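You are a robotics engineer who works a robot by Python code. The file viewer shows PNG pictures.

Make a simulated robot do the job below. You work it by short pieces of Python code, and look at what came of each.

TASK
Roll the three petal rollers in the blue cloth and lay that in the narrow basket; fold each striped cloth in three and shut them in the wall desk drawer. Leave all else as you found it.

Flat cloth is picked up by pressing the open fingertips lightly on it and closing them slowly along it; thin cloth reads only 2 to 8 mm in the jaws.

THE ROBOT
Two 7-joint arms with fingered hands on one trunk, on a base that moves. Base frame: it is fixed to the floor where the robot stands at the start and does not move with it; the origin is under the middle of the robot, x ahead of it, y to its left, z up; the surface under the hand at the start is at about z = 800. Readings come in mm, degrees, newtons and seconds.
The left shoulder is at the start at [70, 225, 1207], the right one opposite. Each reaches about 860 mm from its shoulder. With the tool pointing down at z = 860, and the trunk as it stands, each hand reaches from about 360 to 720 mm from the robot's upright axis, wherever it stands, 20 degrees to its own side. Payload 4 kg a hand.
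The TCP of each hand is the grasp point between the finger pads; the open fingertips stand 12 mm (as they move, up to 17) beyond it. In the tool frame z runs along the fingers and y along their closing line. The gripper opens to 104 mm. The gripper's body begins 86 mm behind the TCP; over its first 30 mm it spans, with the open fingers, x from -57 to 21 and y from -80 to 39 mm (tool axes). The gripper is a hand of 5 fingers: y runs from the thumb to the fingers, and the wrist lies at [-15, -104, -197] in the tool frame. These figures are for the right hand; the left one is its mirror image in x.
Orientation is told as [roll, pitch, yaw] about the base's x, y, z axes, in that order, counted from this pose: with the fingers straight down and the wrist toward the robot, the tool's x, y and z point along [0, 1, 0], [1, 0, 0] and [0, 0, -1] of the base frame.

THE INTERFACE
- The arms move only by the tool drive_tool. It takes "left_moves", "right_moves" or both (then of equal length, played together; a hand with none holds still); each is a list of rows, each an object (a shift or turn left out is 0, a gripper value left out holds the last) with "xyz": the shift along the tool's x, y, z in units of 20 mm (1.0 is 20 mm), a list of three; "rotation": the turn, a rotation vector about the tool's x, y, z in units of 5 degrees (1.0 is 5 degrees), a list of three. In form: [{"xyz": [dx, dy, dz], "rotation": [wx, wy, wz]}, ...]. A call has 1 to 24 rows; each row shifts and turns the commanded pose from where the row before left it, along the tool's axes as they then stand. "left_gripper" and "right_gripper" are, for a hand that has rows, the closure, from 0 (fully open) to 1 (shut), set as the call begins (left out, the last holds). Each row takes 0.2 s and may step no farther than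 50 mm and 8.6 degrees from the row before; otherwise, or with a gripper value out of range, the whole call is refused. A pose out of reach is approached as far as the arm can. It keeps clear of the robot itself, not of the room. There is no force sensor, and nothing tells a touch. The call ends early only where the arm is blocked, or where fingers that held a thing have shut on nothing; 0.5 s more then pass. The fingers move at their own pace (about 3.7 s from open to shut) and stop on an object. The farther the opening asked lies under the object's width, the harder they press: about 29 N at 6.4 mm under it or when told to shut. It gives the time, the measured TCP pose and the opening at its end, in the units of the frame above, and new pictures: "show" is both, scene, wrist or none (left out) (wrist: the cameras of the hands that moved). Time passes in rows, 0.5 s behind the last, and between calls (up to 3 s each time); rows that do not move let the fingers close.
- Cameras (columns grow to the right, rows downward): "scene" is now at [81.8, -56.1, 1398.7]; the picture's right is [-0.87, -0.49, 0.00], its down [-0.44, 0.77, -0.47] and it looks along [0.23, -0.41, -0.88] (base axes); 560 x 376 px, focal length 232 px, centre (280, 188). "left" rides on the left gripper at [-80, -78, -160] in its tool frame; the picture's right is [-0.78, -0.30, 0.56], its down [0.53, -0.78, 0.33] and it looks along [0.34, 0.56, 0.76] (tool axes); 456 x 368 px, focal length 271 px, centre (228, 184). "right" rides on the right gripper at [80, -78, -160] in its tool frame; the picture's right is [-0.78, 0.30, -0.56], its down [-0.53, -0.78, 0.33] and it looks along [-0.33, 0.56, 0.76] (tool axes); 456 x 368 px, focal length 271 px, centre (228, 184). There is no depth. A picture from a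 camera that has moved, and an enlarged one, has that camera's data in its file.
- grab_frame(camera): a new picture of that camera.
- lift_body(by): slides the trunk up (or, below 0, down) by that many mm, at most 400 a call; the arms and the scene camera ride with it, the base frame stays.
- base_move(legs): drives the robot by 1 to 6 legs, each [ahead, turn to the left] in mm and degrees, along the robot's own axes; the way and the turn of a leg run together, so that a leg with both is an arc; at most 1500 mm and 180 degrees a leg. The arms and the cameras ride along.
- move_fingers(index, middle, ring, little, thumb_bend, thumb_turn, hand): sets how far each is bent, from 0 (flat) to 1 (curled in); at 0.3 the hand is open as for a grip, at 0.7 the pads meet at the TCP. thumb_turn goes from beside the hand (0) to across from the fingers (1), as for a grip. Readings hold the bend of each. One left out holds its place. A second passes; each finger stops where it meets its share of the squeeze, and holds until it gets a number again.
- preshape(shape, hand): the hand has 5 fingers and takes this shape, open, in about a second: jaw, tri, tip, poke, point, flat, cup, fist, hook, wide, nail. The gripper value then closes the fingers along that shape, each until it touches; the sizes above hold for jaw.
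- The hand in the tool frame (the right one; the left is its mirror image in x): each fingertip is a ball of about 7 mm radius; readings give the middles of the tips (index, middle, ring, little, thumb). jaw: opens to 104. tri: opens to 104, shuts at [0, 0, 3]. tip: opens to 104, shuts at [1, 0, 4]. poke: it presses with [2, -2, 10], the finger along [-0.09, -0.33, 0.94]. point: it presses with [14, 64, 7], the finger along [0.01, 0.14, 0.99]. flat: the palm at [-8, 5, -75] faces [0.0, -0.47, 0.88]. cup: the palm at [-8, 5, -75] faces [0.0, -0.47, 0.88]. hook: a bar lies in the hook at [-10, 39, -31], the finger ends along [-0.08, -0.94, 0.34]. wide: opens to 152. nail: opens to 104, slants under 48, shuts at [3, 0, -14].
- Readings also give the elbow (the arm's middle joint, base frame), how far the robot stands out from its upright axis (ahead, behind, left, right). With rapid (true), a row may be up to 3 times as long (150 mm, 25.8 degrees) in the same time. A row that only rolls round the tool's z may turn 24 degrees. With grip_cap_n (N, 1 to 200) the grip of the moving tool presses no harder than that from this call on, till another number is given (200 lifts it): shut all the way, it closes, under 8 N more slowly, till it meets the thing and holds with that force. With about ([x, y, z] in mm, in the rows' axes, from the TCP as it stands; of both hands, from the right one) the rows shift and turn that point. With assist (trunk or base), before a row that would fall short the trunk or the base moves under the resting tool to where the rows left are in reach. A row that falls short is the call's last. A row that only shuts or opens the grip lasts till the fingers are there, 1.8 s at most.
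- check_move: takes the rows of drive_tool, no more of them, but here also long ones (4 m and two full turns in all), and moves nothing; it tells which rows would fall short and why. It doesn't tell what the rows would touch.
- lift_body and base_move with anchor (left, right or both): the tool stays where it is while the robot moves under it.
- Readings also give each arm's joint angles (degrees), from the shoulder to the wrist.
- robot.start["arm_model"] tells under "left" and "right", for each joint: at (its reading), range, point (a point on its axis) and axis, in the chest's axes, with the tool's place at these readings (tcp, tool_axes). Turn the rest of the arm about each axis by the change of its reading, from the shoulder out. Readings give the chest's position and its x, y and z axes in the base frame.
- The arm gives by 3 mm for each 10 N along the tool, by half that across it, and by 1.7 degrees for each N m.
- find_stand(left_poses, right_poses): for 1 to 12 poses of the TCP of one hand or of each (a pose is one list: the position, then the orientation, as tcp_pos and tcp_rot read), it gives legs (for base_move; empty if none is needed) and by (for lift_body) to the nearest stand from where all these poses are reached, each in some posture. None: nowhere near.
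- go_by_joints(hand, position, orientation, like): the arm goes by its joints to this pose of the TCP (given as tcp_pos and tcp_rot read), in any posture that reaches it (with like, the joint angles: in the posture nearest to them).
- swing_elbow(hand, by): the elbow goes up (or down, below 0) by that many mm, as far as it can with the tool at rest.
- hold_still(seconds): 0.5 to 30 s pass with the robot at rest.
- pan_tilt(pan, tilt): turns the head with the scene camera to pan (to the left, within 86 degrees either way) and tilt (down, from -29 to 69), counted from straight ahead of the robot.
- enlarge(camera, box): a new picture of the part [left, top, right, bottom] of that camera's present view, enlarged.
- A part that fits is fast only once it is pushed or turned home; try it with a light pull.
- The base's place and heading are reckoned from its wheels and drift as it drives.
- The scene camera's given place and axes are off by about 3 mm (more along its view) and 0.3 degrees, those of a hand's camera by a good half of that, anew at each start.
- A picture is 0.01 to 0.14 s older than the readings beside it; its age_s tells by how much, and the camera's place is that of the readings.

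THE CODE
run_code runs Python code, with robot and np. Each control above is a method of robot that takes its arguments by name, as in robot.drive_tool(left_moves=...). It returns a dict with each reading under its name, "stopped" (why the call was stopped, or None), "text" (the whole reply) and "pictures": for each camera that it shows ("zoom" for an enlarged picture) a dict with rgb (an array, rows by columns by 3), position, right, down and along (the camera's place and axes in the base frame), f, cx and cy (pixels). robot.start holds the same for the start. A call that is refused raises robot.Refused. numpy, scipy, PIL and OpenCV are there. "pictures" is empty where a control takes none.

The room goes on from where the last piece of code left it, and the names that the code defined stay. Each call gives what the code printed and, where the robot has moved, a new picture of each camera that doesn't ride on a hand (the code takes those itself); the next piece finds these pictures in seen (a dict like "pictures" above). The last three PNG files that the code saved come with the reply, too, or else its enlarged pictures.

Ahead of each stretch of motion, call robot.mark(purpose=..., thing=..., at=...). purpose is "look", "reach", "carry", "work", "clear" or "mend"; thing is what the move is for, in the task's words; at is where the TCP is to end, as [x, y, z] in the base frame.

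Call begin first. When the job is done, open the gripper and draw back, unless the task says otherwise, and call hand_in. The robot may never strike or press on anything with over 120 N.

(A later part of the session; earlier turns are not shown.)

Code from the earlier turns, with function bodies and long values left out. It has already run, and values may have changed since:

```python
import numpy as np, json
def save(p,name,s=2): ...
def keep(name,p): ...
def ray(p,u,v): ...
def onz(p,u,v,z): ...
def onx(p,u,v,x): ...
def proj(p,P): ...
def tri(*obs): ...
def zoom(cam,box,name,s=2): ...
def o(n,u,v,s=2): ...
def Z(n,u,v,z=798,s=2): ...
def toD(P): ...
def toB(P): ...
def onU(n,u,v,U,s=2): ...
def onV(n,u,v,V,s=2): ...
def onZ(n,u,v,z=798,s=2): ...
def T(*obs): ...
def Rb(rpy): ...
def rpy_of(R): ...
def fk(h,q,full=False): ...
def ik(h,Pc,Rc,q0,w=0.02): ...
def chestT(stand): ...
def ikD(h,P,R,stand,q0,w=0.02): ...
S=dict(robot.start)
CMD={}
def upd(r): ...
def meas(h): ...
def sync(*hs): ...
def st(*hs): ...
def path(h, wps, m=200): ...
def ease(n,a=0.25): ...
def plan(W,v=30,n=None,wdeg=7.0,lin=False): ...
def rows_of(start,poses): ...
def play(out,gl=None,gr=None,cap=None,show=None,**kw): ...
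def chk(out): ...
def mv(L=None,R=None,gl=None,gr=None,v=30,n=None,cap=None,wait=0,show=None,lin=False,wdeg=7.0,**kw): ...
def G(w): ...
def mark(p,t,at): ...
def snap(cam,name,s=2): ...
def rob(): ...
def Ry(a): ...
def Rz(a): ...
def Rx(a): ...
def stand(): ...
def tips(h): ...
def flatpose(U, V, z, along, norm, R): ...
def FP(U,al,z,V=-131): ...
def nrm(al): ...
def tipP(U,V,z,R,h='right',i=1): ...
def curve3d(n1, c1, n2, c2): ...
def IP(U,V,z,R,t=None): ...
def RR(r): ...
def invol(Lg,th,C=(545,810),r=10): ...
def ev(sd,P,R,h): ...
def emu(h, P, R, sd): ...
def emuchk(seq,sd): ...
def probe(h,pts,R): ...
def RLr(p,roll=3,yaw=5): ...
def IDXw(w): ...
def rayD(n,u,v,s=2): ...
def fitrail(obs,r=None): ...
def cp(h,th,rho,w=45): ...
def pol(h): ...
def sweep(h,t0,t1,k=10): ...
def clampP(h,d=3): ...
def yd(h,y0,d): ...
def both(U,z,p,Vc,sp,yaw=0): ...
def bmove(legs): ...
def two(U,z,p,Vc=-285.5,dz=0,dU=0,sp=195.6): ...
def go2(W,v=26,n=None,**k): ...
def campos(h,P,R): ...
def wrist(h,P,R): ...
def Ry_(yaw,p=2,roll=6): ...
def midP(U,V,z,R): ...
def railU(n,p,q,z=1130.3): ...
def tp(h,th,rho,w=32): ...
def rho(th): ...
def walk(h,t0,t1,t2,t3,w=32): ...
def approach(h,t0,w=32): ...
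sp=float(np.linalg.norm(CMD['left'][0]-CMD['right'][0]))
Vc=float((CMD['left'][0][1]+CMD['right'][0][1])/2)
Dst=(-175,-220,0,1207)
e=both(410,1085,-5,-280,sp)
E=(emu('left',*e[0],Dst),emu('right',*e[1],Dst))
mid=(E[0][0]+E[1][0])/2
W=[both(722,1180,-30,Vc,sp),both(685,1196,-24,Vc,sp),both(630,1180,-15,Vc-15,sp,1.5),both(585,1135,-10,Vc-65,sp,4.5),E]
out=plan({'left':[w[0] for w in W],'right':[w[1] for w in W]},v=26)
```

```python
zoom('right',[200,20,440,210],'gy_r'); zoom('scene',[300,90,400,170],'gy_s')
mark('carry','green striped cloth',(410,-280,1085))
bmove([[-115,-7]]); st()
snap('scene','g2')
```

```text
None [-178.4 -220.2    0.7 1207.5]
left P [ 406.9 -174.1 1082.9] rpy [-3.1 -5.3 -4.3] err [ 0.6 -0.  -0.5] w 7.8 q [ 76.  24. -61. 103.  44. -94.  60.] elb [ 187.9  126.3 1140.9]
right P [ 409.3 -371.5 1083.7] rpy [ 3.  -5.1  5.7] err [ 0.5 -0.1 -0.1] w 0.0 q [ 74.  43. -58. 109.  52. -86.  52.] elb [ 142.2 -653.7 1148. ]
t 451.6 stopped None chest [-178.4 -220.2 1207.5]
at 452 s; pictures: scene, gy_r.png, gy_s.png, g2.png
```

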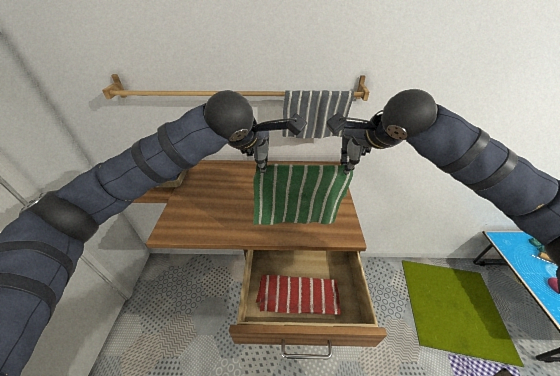

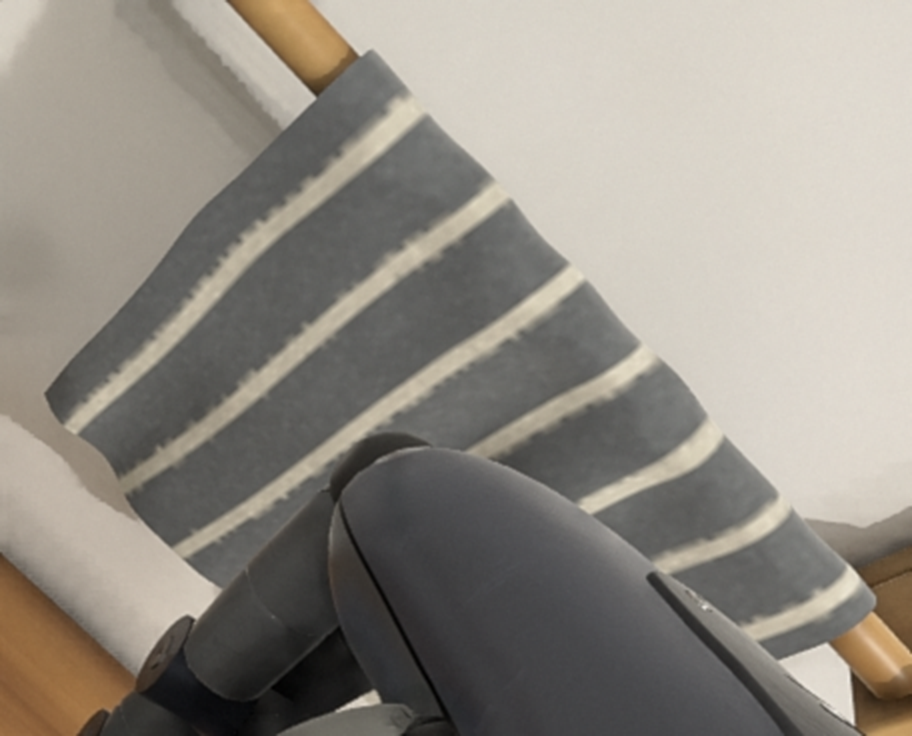

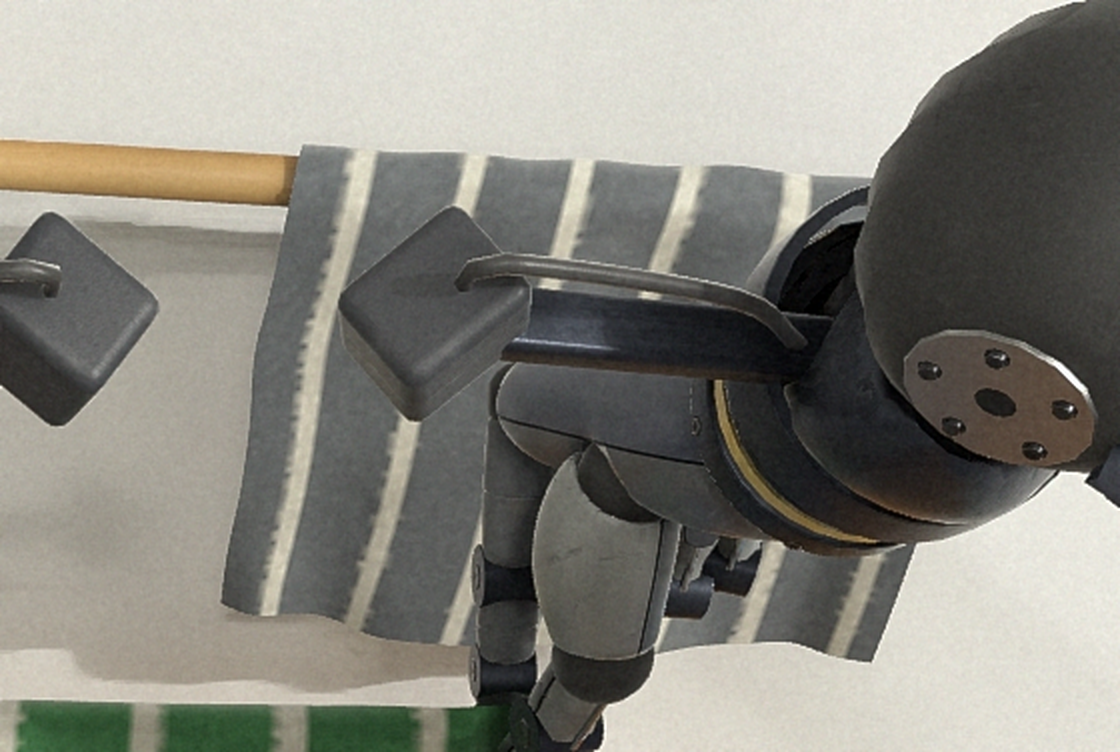

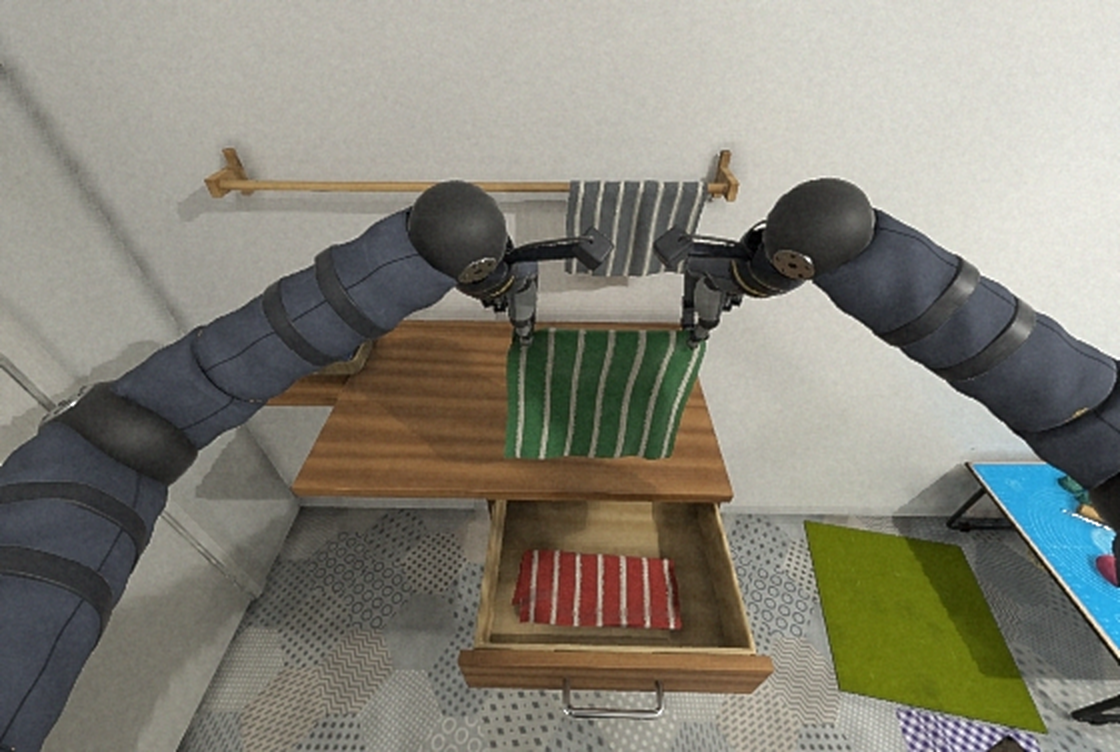

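```python
snap('left','g2l'); snap('right','g2r'); zoom('scene',[240,150,370,240],'g2z')
```

```text
at 456 s; pictures: g2l.png, g2r.png, g2z.png
```

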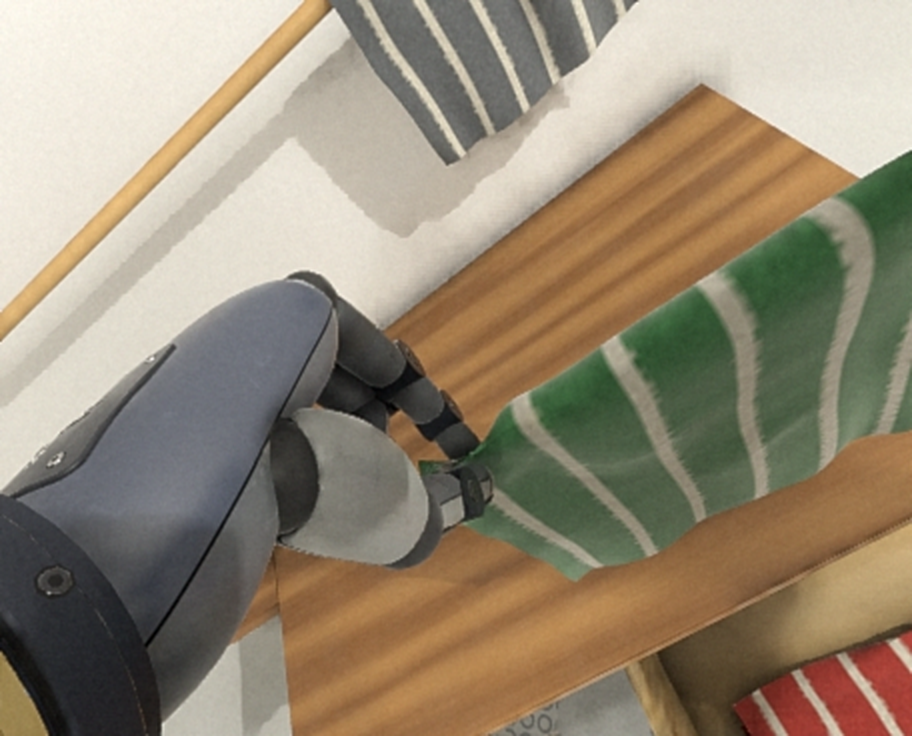

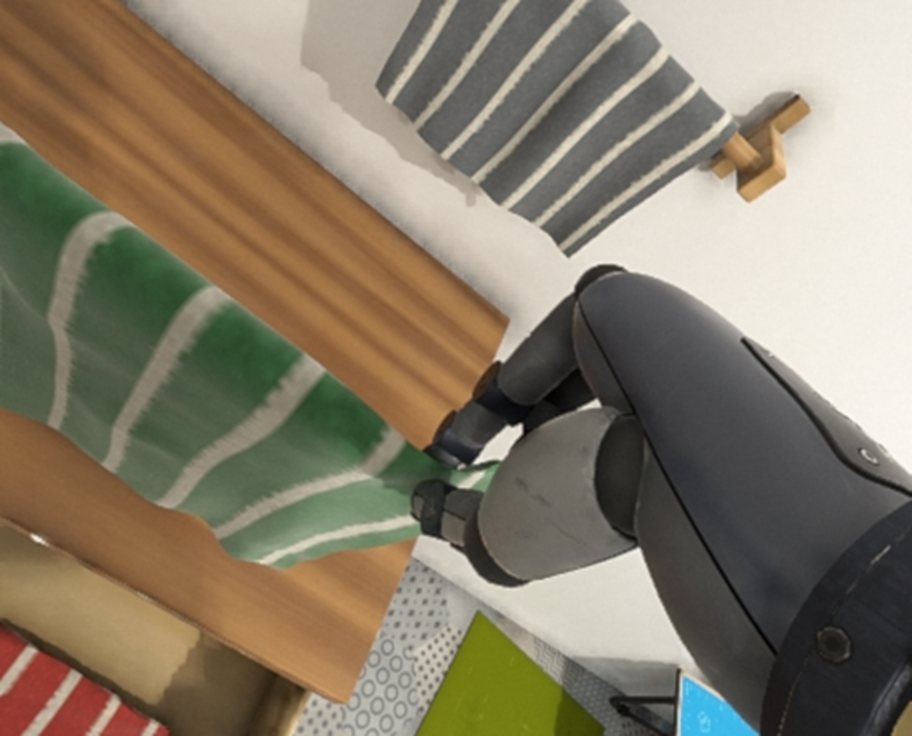

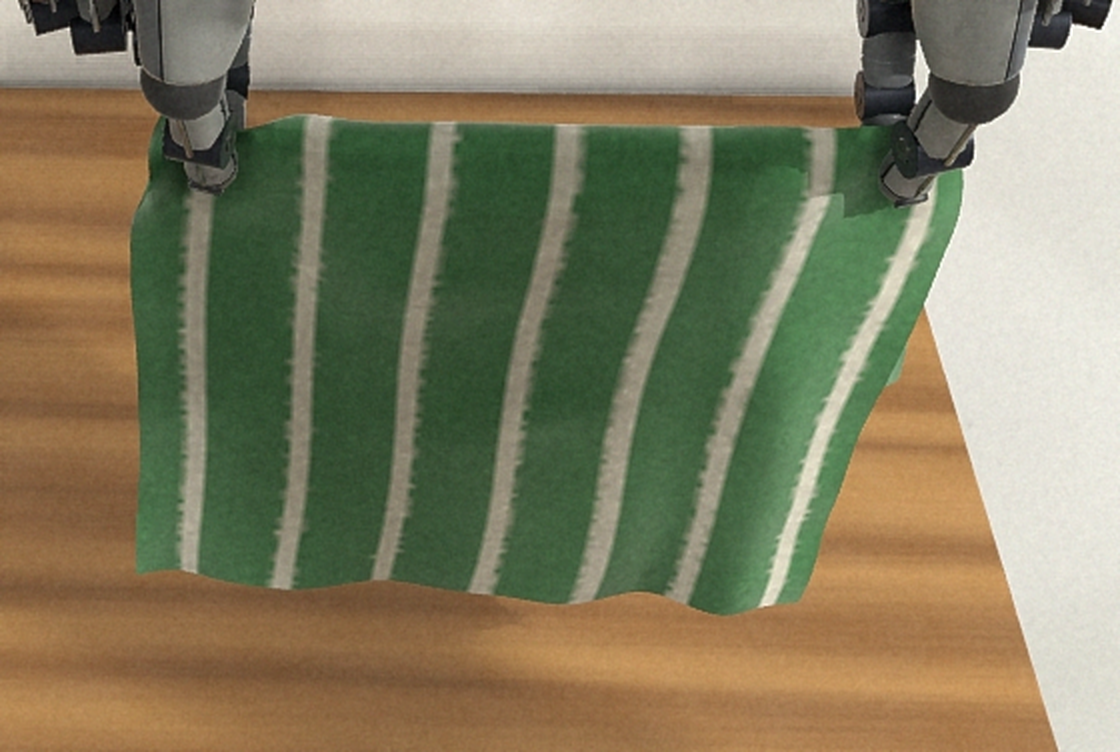

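```python
zoom('scene',[220,235,400,356],'g2d')
```

```text
at 456 s; pictures: g2d.png
```

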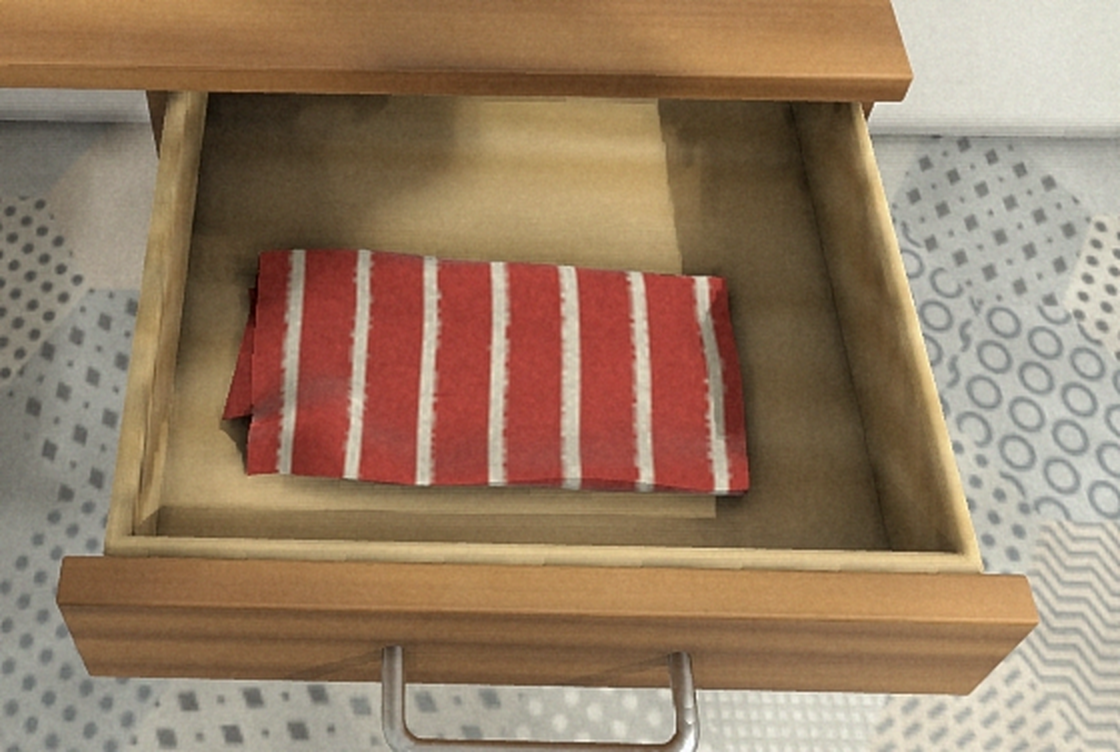

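```python
print('hem L corner',T(o('g2z',136,573),o('g2l',577,581)))
print('s1',T(o('g2z',190,571),o('g2l',595,567)))
print('s2',T(o('g2z',283,589),o('g2l',649,553)))
print('s3',T(o('g2z',383,580),o('g2l',699,519)))
print('s4',T(o('g2z',482,593),o('g2l',760,496),o('g2r',110,468)))
print('s5',T(o('g2z',582,602),o('g2r',168,505)))
print('s6',T(o('g2z',680,599),o('g2r',222,538)))
print('s7',T(o('g2z',768,606),o('g2r',265,563)))
print('R corner',T(o('g2z',803,601),o('g2r',282,569)))
print('flap corner',[onU('g2z',893,384,U) for U in (415,425,435)])
for p in [(260,252),(723,277),(748,491),(247,473),(224,418),(500,262),(497,485)]: print(p,onZ('g2d',*p,690))
for p in [(60,598),(1037,620)]: print('front panel top edge',onZ('g2d',*p,774))
print('desk edge',onZ('g2d',912,78,800),onZ('g2d',100,65,800))
```

```text
hem L corner (array([ 415.9, -134.2,  881.8]), [0.5, 0.3])
s1 (array([ 416.7, -151.9,  883.6]), [2.5, 1.5])
s2 (array([ 408.3, -186.2,  883.5]), [2.2, 1.4])
s3 (array([ 410.9, -222.6,  885.7]), [1.8, 1.1])
s4 (array([ 407.9, -259.3,  881.3]), [1.1, 1.8, 1.5])
s5 (array([ 409. , -297.6,  875.9]), [1.8, 1.1])
s6 (array([ 407.5, -333.7,  880. ]), [3.4, 2.0])
s7 (array([ 408.5, -365.5,  875.8]), [2.4, 1.3])
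R corner (array([ 410. , -377.3,  877.1]), [1.2, 0.7])
flap corner [array([ 415. , -390.4,  982. ]), array([ 425. , -394.1,  972.4]), array([ 435. , -397.9,  962.8])]
(260, 252) [ 332.3 -152.5  690. ]
(723, 277) [ 321.6 -398.5  690. ]
(748, 491) [ 215.9 -392.8  690. ]
(247, 473) [ 220.8 -154.2  690. ]
(224, 418) [ 246.1 -140.9  690. ]
(500, 262) [ 328.4 -280.9  690. ]
(497, 485) [ 217.  -273.7  690. ]
front panel top edge [142.4 -90.4 774. ]
front panel top edge [ 139.8 -478.9  774. ]
desk edge [ 372.2 -484.1  800. ] [374.5 -74.  800. ]
at 456 s; pictures: none, as the robot has not moved
```

```python
sp=197.7
W=[two(362,1060,-3,-278,dz=-2,sp=sp),two(334,988,-3,-284,dz=-3.5,sp=sp),two(330,915,-3,-284,dz=-3.5,sp=sp),two(319,892,-3,-284,dz=-3.5,sp=sp),two(297,876,-3,-283,dz=-3.5,sp=sp),two(249,833,-3,-280,dz=-3.5,sp=sp),two(202,795,-3,-277,dz=-3.5,sp=sp)]
out=plan({'left':[w[0] for w in W],'right':[w[1] for w in W]},v=24); print(len(out['left']),chk(out)['text'][:200])
for a,b in zip(out['left'],out['right']): print((a[0]+b[0])/2)
```

```text
21 every row is in reach
left fingertips at the last pose, as now bent (base frame): [[120.0, -249.0, 789.0], [113.0, -231.0, 849.0], [119.0, -215.0, 855.0], [124.0, -203.0, 859.0], [108.0, -241.0, 789.0
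[ 401.7 -273.4 1082. ]
[ 391.7 -274.4 1078.6]
[ 378.5 -275.8 1072.5]
[ 364.8 -277.6 1062.9]
[ 353.4 -279.6 1047.8]
[ 343.8 -281.8 1027.7]
[ 336.9 -283.5 1005.3]
[ 333.6 -284.   983.5]
[ 332.5 -284.   961.3]
[ 331.7 -284.   938.7]
[ 330.2 -284.   916.9]
[ 322.1 -284.   896.2]
[ 306.  -283.5  882. ]
[ 288.1 -282.5  868.6]
[ 271.7 -281.5  853.7]
[ 255.5 -280.4  838.7]
[ 238.7 -279.3  824.3]
[ 224.7 -278.5  812.9]
[ 213.9 -277.8  804.3]
[ 206.3 -277.3  798.3]
[ 202. -277.  795.]
at 456 s; pictures: scene
```

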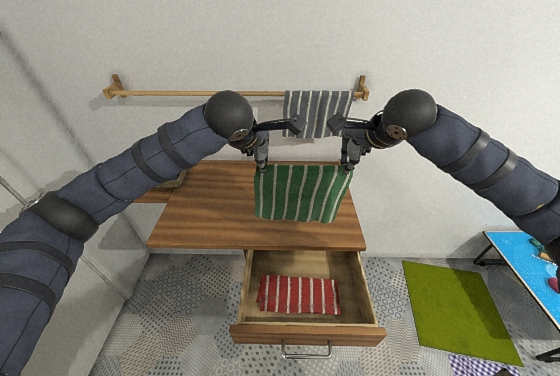

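```python
mark('work','green striped cloth (fold in three in the drawer)',(202,-277,795))
play(out); st()
snap('left','g3l'); snap('right','g3r'); zoom('scene',[220,235,400,356],'g3d')
```

```text
left P [ 202.  -177.4  792. ] rpy [-3.  -3.2 -5.2] err [0.  0.8 0.5] w 7.8 q [ 39.  32. -87. 124.   1. -85.  85.] elb [ 68.4 168.4 984. ]
right P [ 201.  -376.7  798.9] rpy [ 3.2 -3.1  5.3] err [-1.  -0.9  0.4] w 0.0 q [ 29.  56. -76. 132.   2. -70.  80.] elb [  -1.7 -706.8 1035. ]
t 460.7 stopped None chest [-179.5 -220.3 1207.4]
at 461 s; pictures: scene, g3l.png, g3r.png, g3d.png
```

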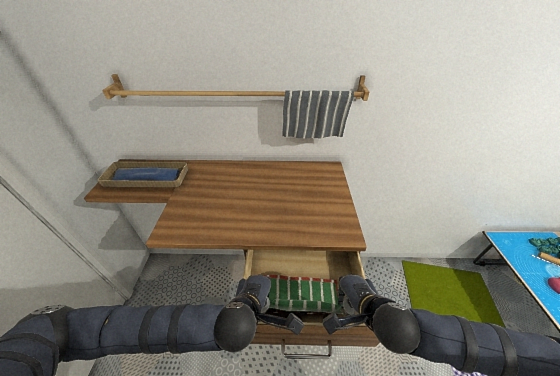

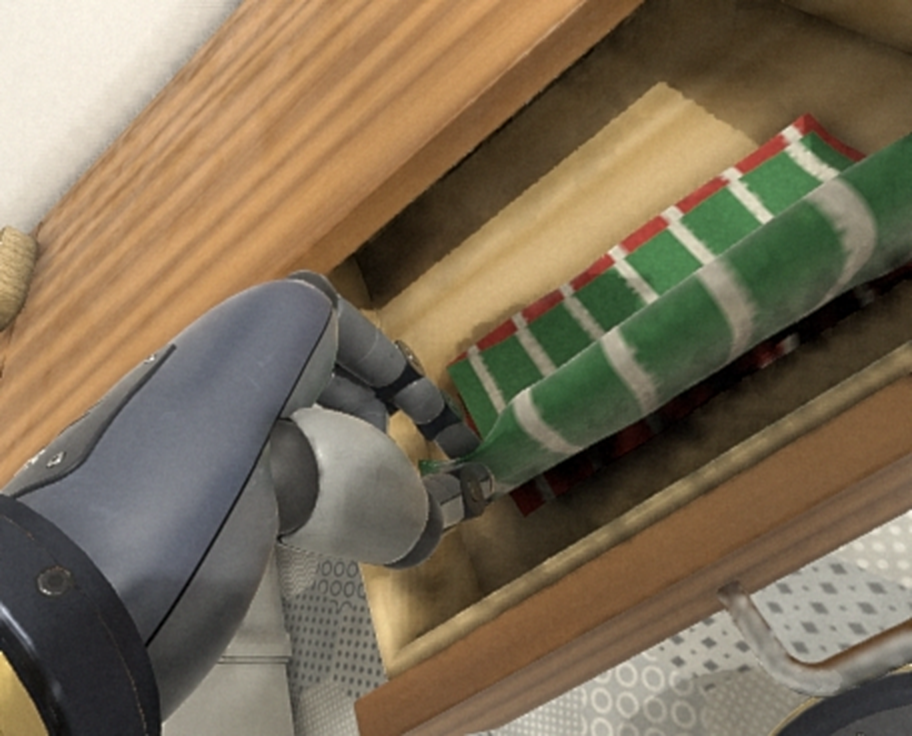

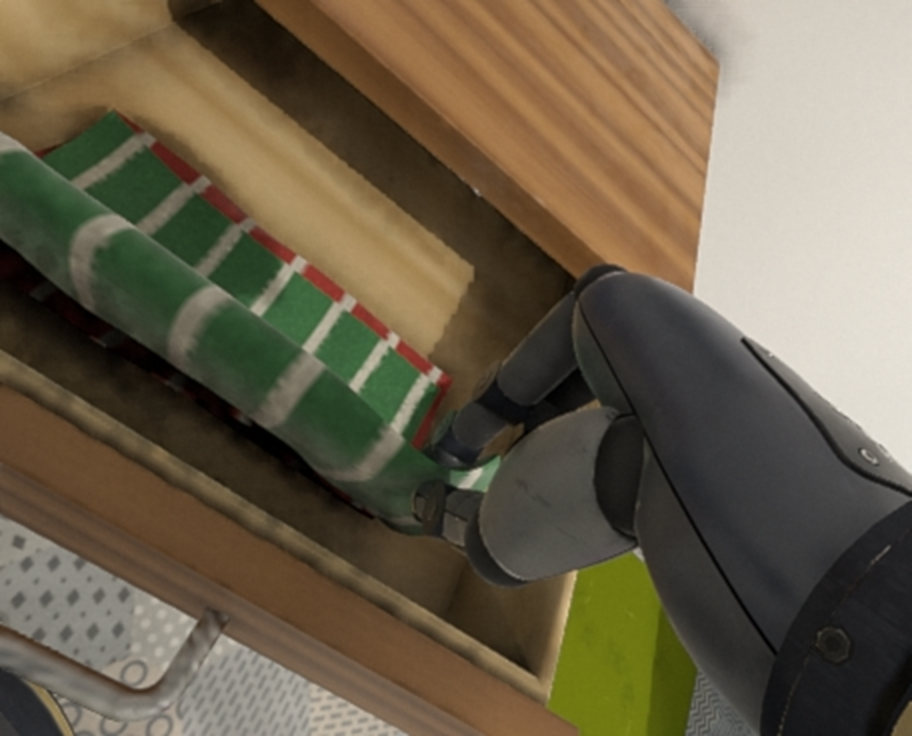

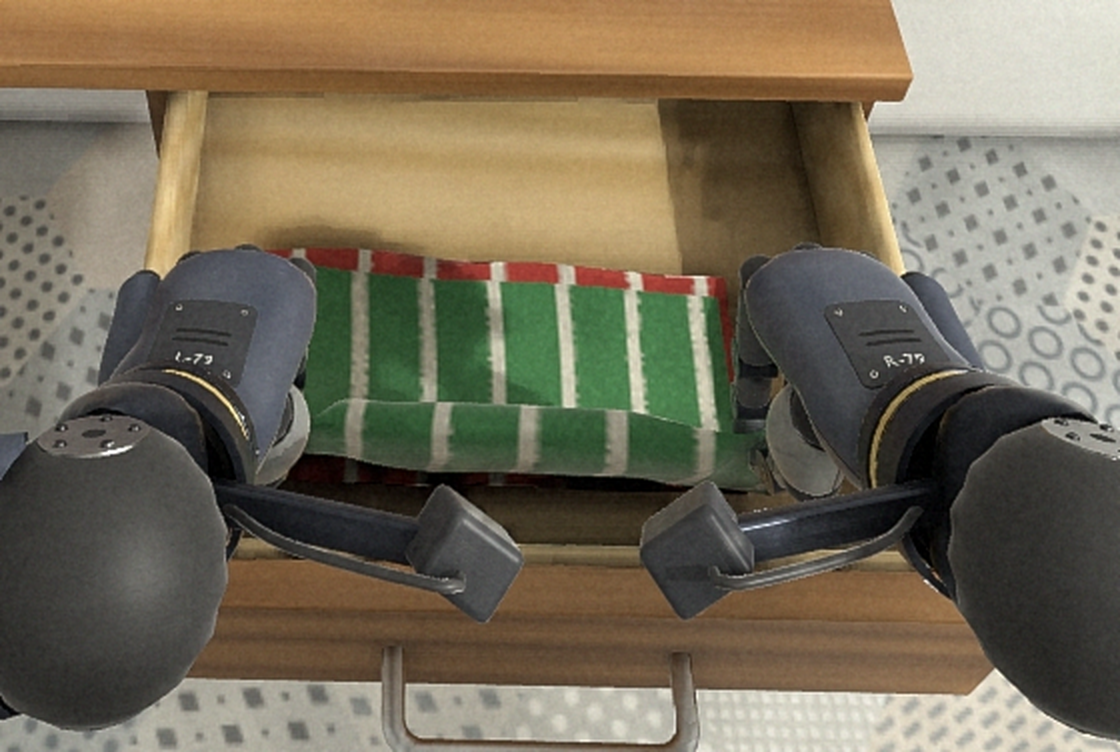

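```python
print('hem L',T(o('g3l',448,368),o('g3r',113,110)))
print('hem R',T(o('g3l',812,131),o('g3r',438,384),o('g3d',719,298)))
print('hem s4',T(o('g3l',614,262),o('g3r',290,266),o('g3d',492,280)))
for p in [(352,274),(492,280),(719,298)]: print(onZ('g3d',*p,693))
print('ridge far s4',T(o('g3l',710,263),o('g3r',212,291)), 'near', T(o('g3l',740,350),o('g3r',180,360)))
```

```text
hem L (array([ 333.3, -152.2,  689.2]), [0.3, 0.4])
hem R (array([ 312.8, -393.4,  687.8]), [1.6, 1.1, 2.3])
hem s4 (array([ 321.7, -275.8,  686.1]), [2.1, 1.2, 1.4])
[ 319.1 -202.2  693. ]
[ 316.8 -275.9  693. ]
[ 308.6 -393.8  693. ]
ridge far s4 (array([ 207. , -280.1,  800.4]), [1.8, 1.7]) near (array([ 204.1, -278.7,  748. ]), [0.4, 0.4])
at 461 s; pictures: none, as the robot has not moved
```

```python
for a,b in [((360,276),(361,392)),((425,281),(428,398)),((492,282),(498,400)),((562,286),(569,403)),((631,291),(638,408)),((697,298),(709,425))]:
    A=onZ('g3d',*a,687.5);B=onZ('g3d',*b,687.5); d=A-B; print(A,B,round(np.degrees(np.arctan2(d[1],d[0])),1))
zoom('left',[200,150,320,270],'g3lz'); zoom('right',[140,160,260,280],'g3rz')
```

```text
[ 320.8 -206.3  687.5] [ 260.5 -208.1  687.5] 1.6
[ 318.5 -240.8  687.5] [ 258.  -241.5  687.5] 0.7
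[ 318.4 -276.3  687.5] [ 257.5 -276.4  687.5] 0.1
[ 316.7 -313.2  687.5] [ 256.5 -311.7  687.5] -1.5
[ 314.5 -349.3  687.5] [ 254.5 -345.7  687.5] -3.5
[ 311.1 -383.5  687.5] [ 246.9 -379.6  687.5] -3.5
at 461 s; pictures: g3lz.png, g3rz.png
```

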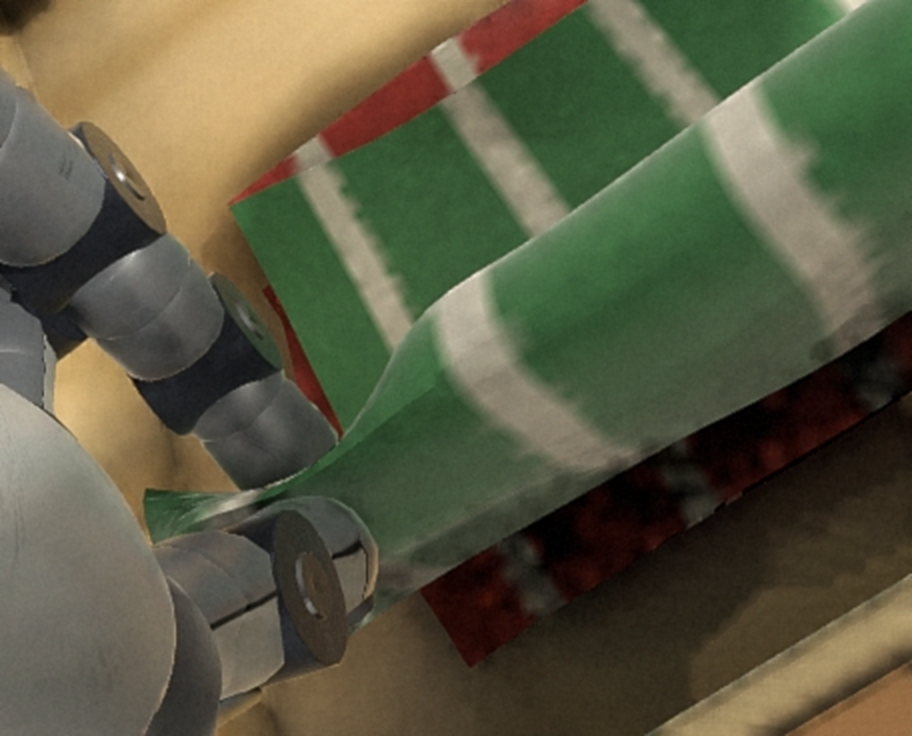

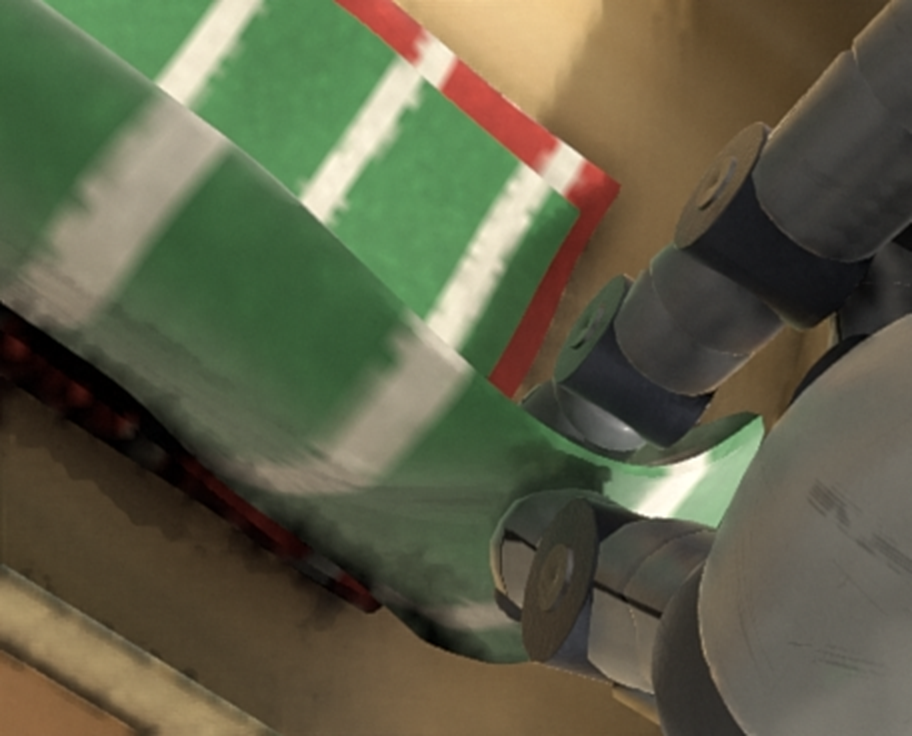

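```python
W=[two(222,788,-3,-277,dz=-3,sp=sp),two(252,768,-3,-277,dz=-2.5,dU=-1,sp=sp),two(276,743,-3,-277,dz=-1.5,dU=-2,sp=sp),two(289,720,-3,-277,dz=-0.5,dU=-2,sp=sp),two(292,709,-3,-277,dU=-2,sp=sp)]
mark('work','green striped cloth (second fold)',(292,-277,709))
go2(W,v=18); st()
snap('left','g4l'); snap('right','g4r'); zoom('scene',[220,235,400,356],'g4d')
```

```text
rows 10
left P [ 290.2 -177.4  709. ] rpy [-3.  -3.2 -5.2] err [0.2 0.8 0. ] w 7.8 q [ 41.  28. -87.  98.   3. -65.  84.] elb [ 83.9 143.5 980. ]
right P [ 292.8 -376.2  709.8] rpy [ 3.2 -3.1  5.3] err [-1.2 -0.4  0.8] w 0.0 q [ 32.  46. -76. 105.   4. -54.  76.] elb [  31.1 -664.8 1003. ]
t 463.7 stopped None chest [-179.5 -220.3 1207.3]
at 464 s; pictures: scene, g4l.png, g4r.png, g4d.png
```

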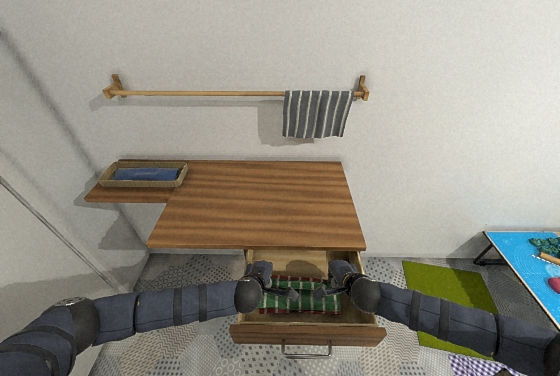

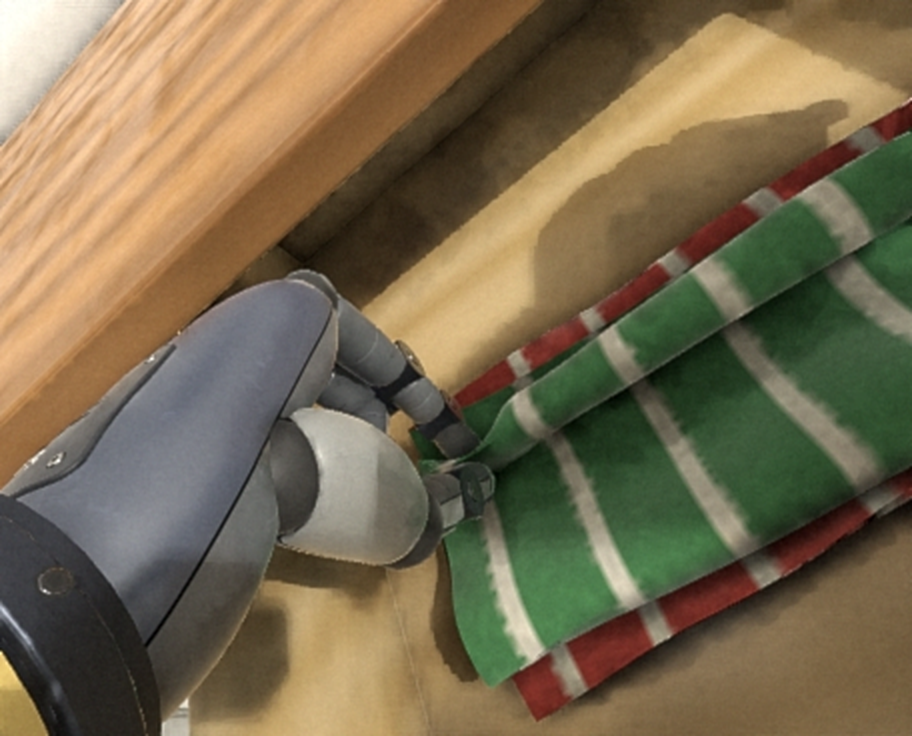

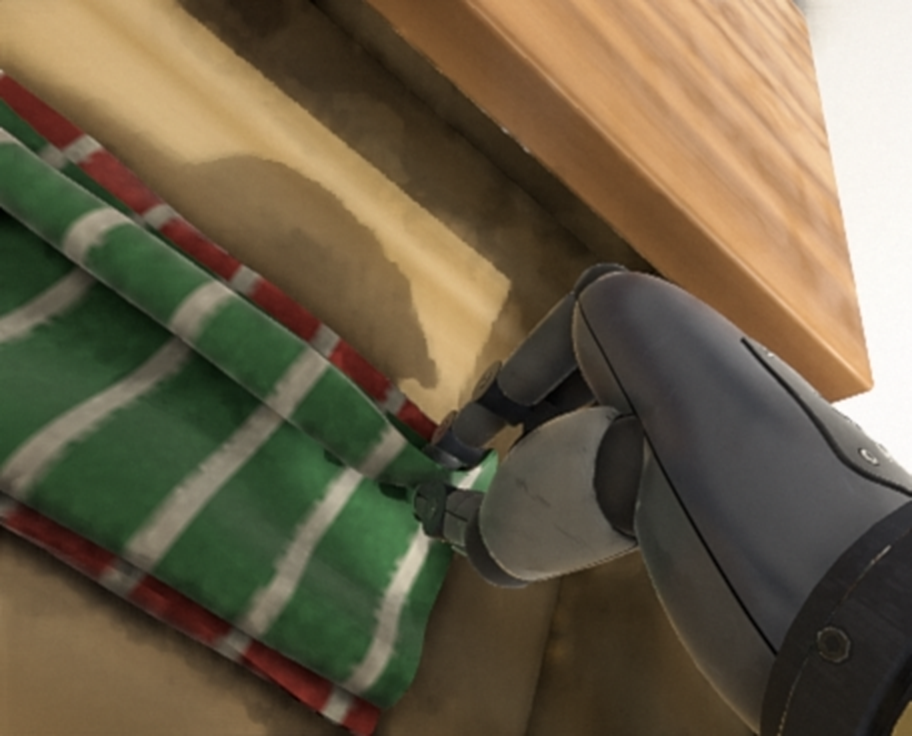

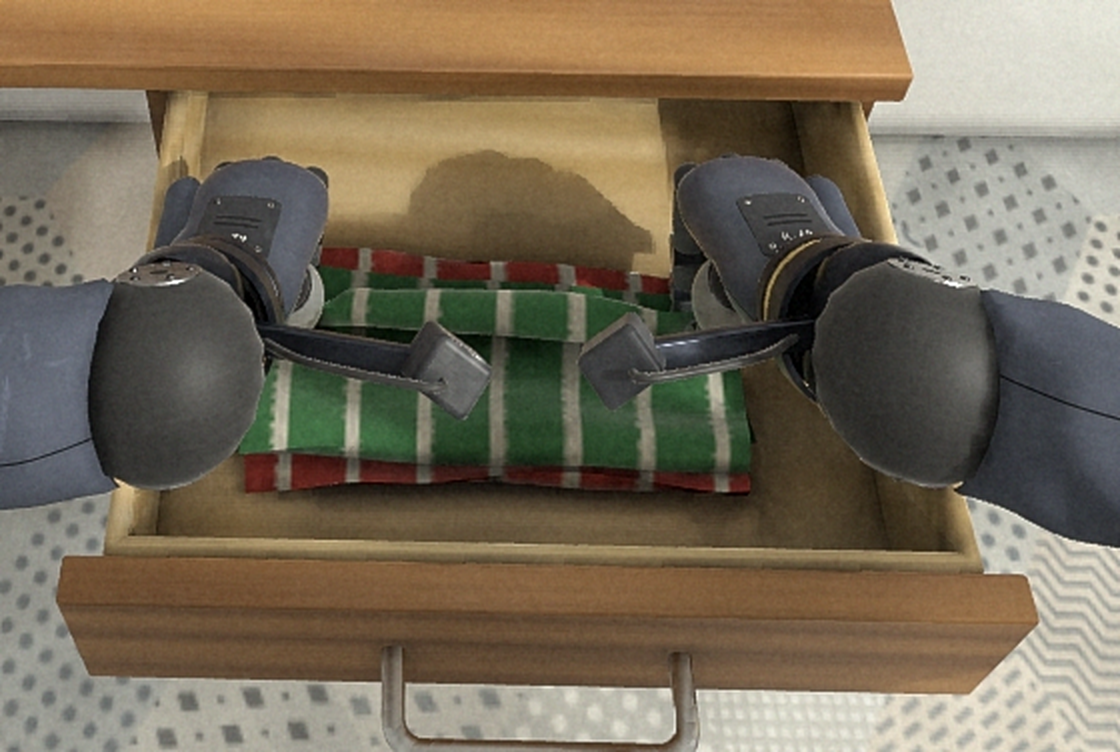

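```python
print('fold s4',T(o('g4l',868,490),o('g4r',135,562),o('g4d',496,464)))
print('fold s3',T(o('g4l',742,552),o('g4r',8,486),o('g4d',424,461)))
print('fold s1',T(o('g4l',530,660),o('g4d',279,451)))
print('fold s7',T(o('g4r',360,688),o('g4d',723,470)))
print('ridge s4 far',T(o('g4l',708,262),o('g4r',214,283),o('g4d',504,291)))
print('ridge s4 near',T(o('g4l',738,316),o('g4r',186,336),o('g4d',503,335)))
print('valley s4',T(o('g4l',735,325),o('g4r',178,345),o('g4d',498,342)))
print('ridge s3 far',T(o('g4l',608,330),o('g4r',108,210),o('g4d',433,291)))
print('ridge s5 far',T(o('g4l',815,182),o('g4r',318,352),o('g4d',577,295)))
```

```text
fold s4 (array([ 243.1, -291.8,  615.5]), [8.5, 25.0, 16.6])
fold s3 (array([ 247.3, -243.6,  604.8]), [10.8, 17.2, 11.8])
fold s1 (array([ 228.8, -169.1,  699.2]), [2.3, 1.5])
fold s7 (array([ 222.2, -381.4,  700.8]), [2.8, 1.7])
ridge s4 far (array([ 298. , -280. ,  716.8]), [0.9, 1.5, 1.2])
ridge s4 near (array([ 288. , -280.3,  694.4]), [1.0, 0.6, 1.0])
valley s4 (array([ 288.1, -278.7,  687.4]), [2.9, 1.1, 1.6])
ridge s3 far (array([ 298.8, -244.3,  715.5]), [1.1, 1.9, 0.6])
ridge s5 far (array([ 299. , -316.9,  715.6]), [1.1, 0.4, 0.7])
at 464 s; pictures: none, as the robot has not moved
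```

```python
mark('work','green striped cloth (lay the fold flat)',(308,-277,703))
go2([two(301,705,-4,-277,dU=-1,sp=sp),two(308,703,-6,-277,dU=0,sp=sp)],v=8)
snap('left','g5l'); snap('right','g5r'); zoom('scene',[220,235,400,356],'g5d')
```

```text
rows 3
at 465 s; pictures: scene, g5l.png, g5r.png, g5d.png
```

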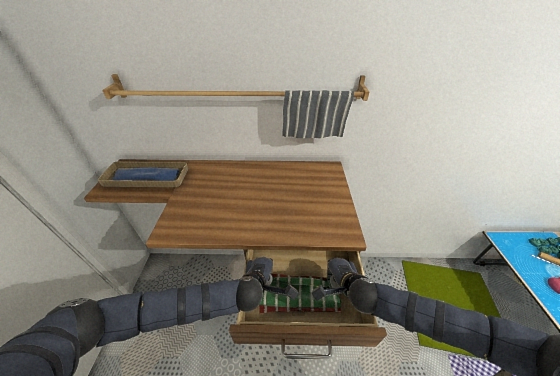

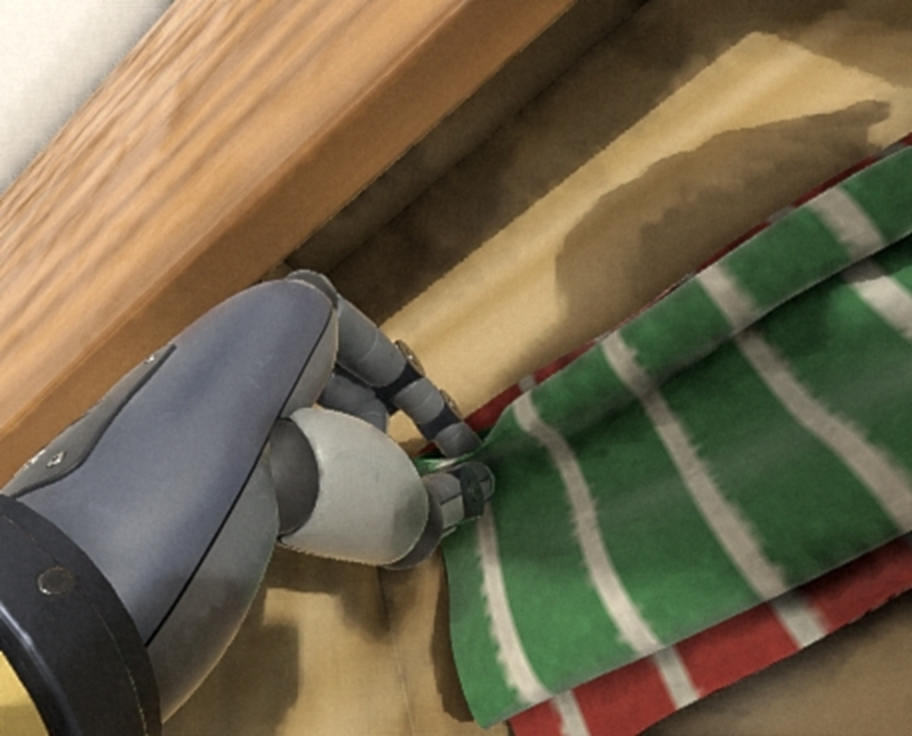

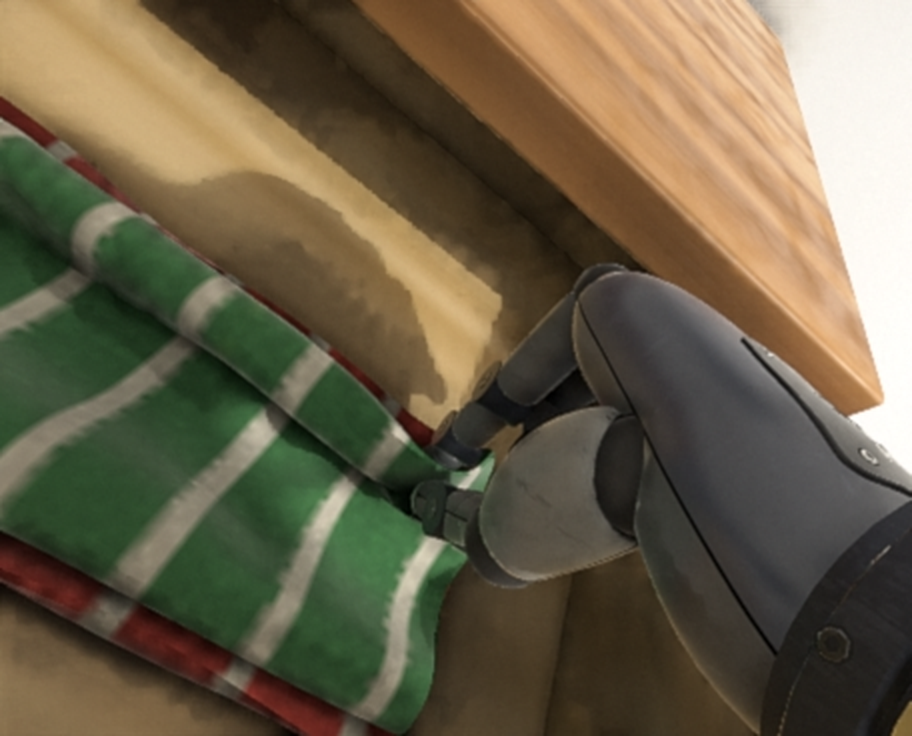

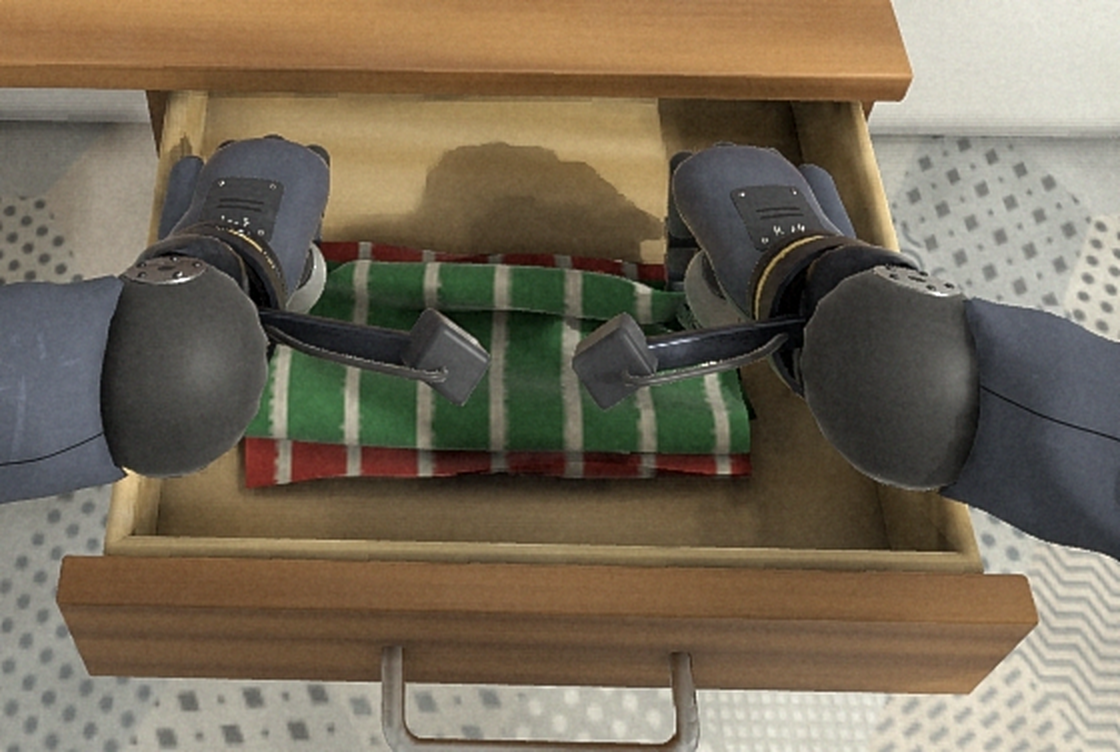

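```python
mark('clear','green striped cloth',(295,-277,795))
go2([two(310,703.5,-7,-277,sp=sp)],n=5,gl=G(22),gr=G(22))
go2([two(322,705,-9,-277,sp=sp),two(326,716,-12,-277,sp=sp),two(312,752,-10,-277,sp=sp),two(295,795,-10,-277,sp=sp)],v=20); st()
snap('left','g6l'); snap('right','g6r'); zoom('scene',[220,235,400,356],'g6d')
```

```text
rows 5
rows 7
left P [ 295.6 -176.5  795.2] rpy [ -2.8 -10.3  -4.6] err [0.6 1.6 0.2] w 24.3 q [ 43.  31. -84. 112.  -0. -75.  83.] elb [ 88.2 160.8 995. ]
right P [ 293.9 -376.5  795.6] rpy [  3.  -10.1   4.9] err [-1.1 -0.7  0.6] w 19.4 q [ 34.  51. -74. 119.   2. -62.  78.] elb [  26.  -687.9 1029. ]
t 468.1 stopped None chest [-179.5 -220.3 1207.9]
at 468 s; pictures: scene, g6l.png, g6r.png, g6d.png
```

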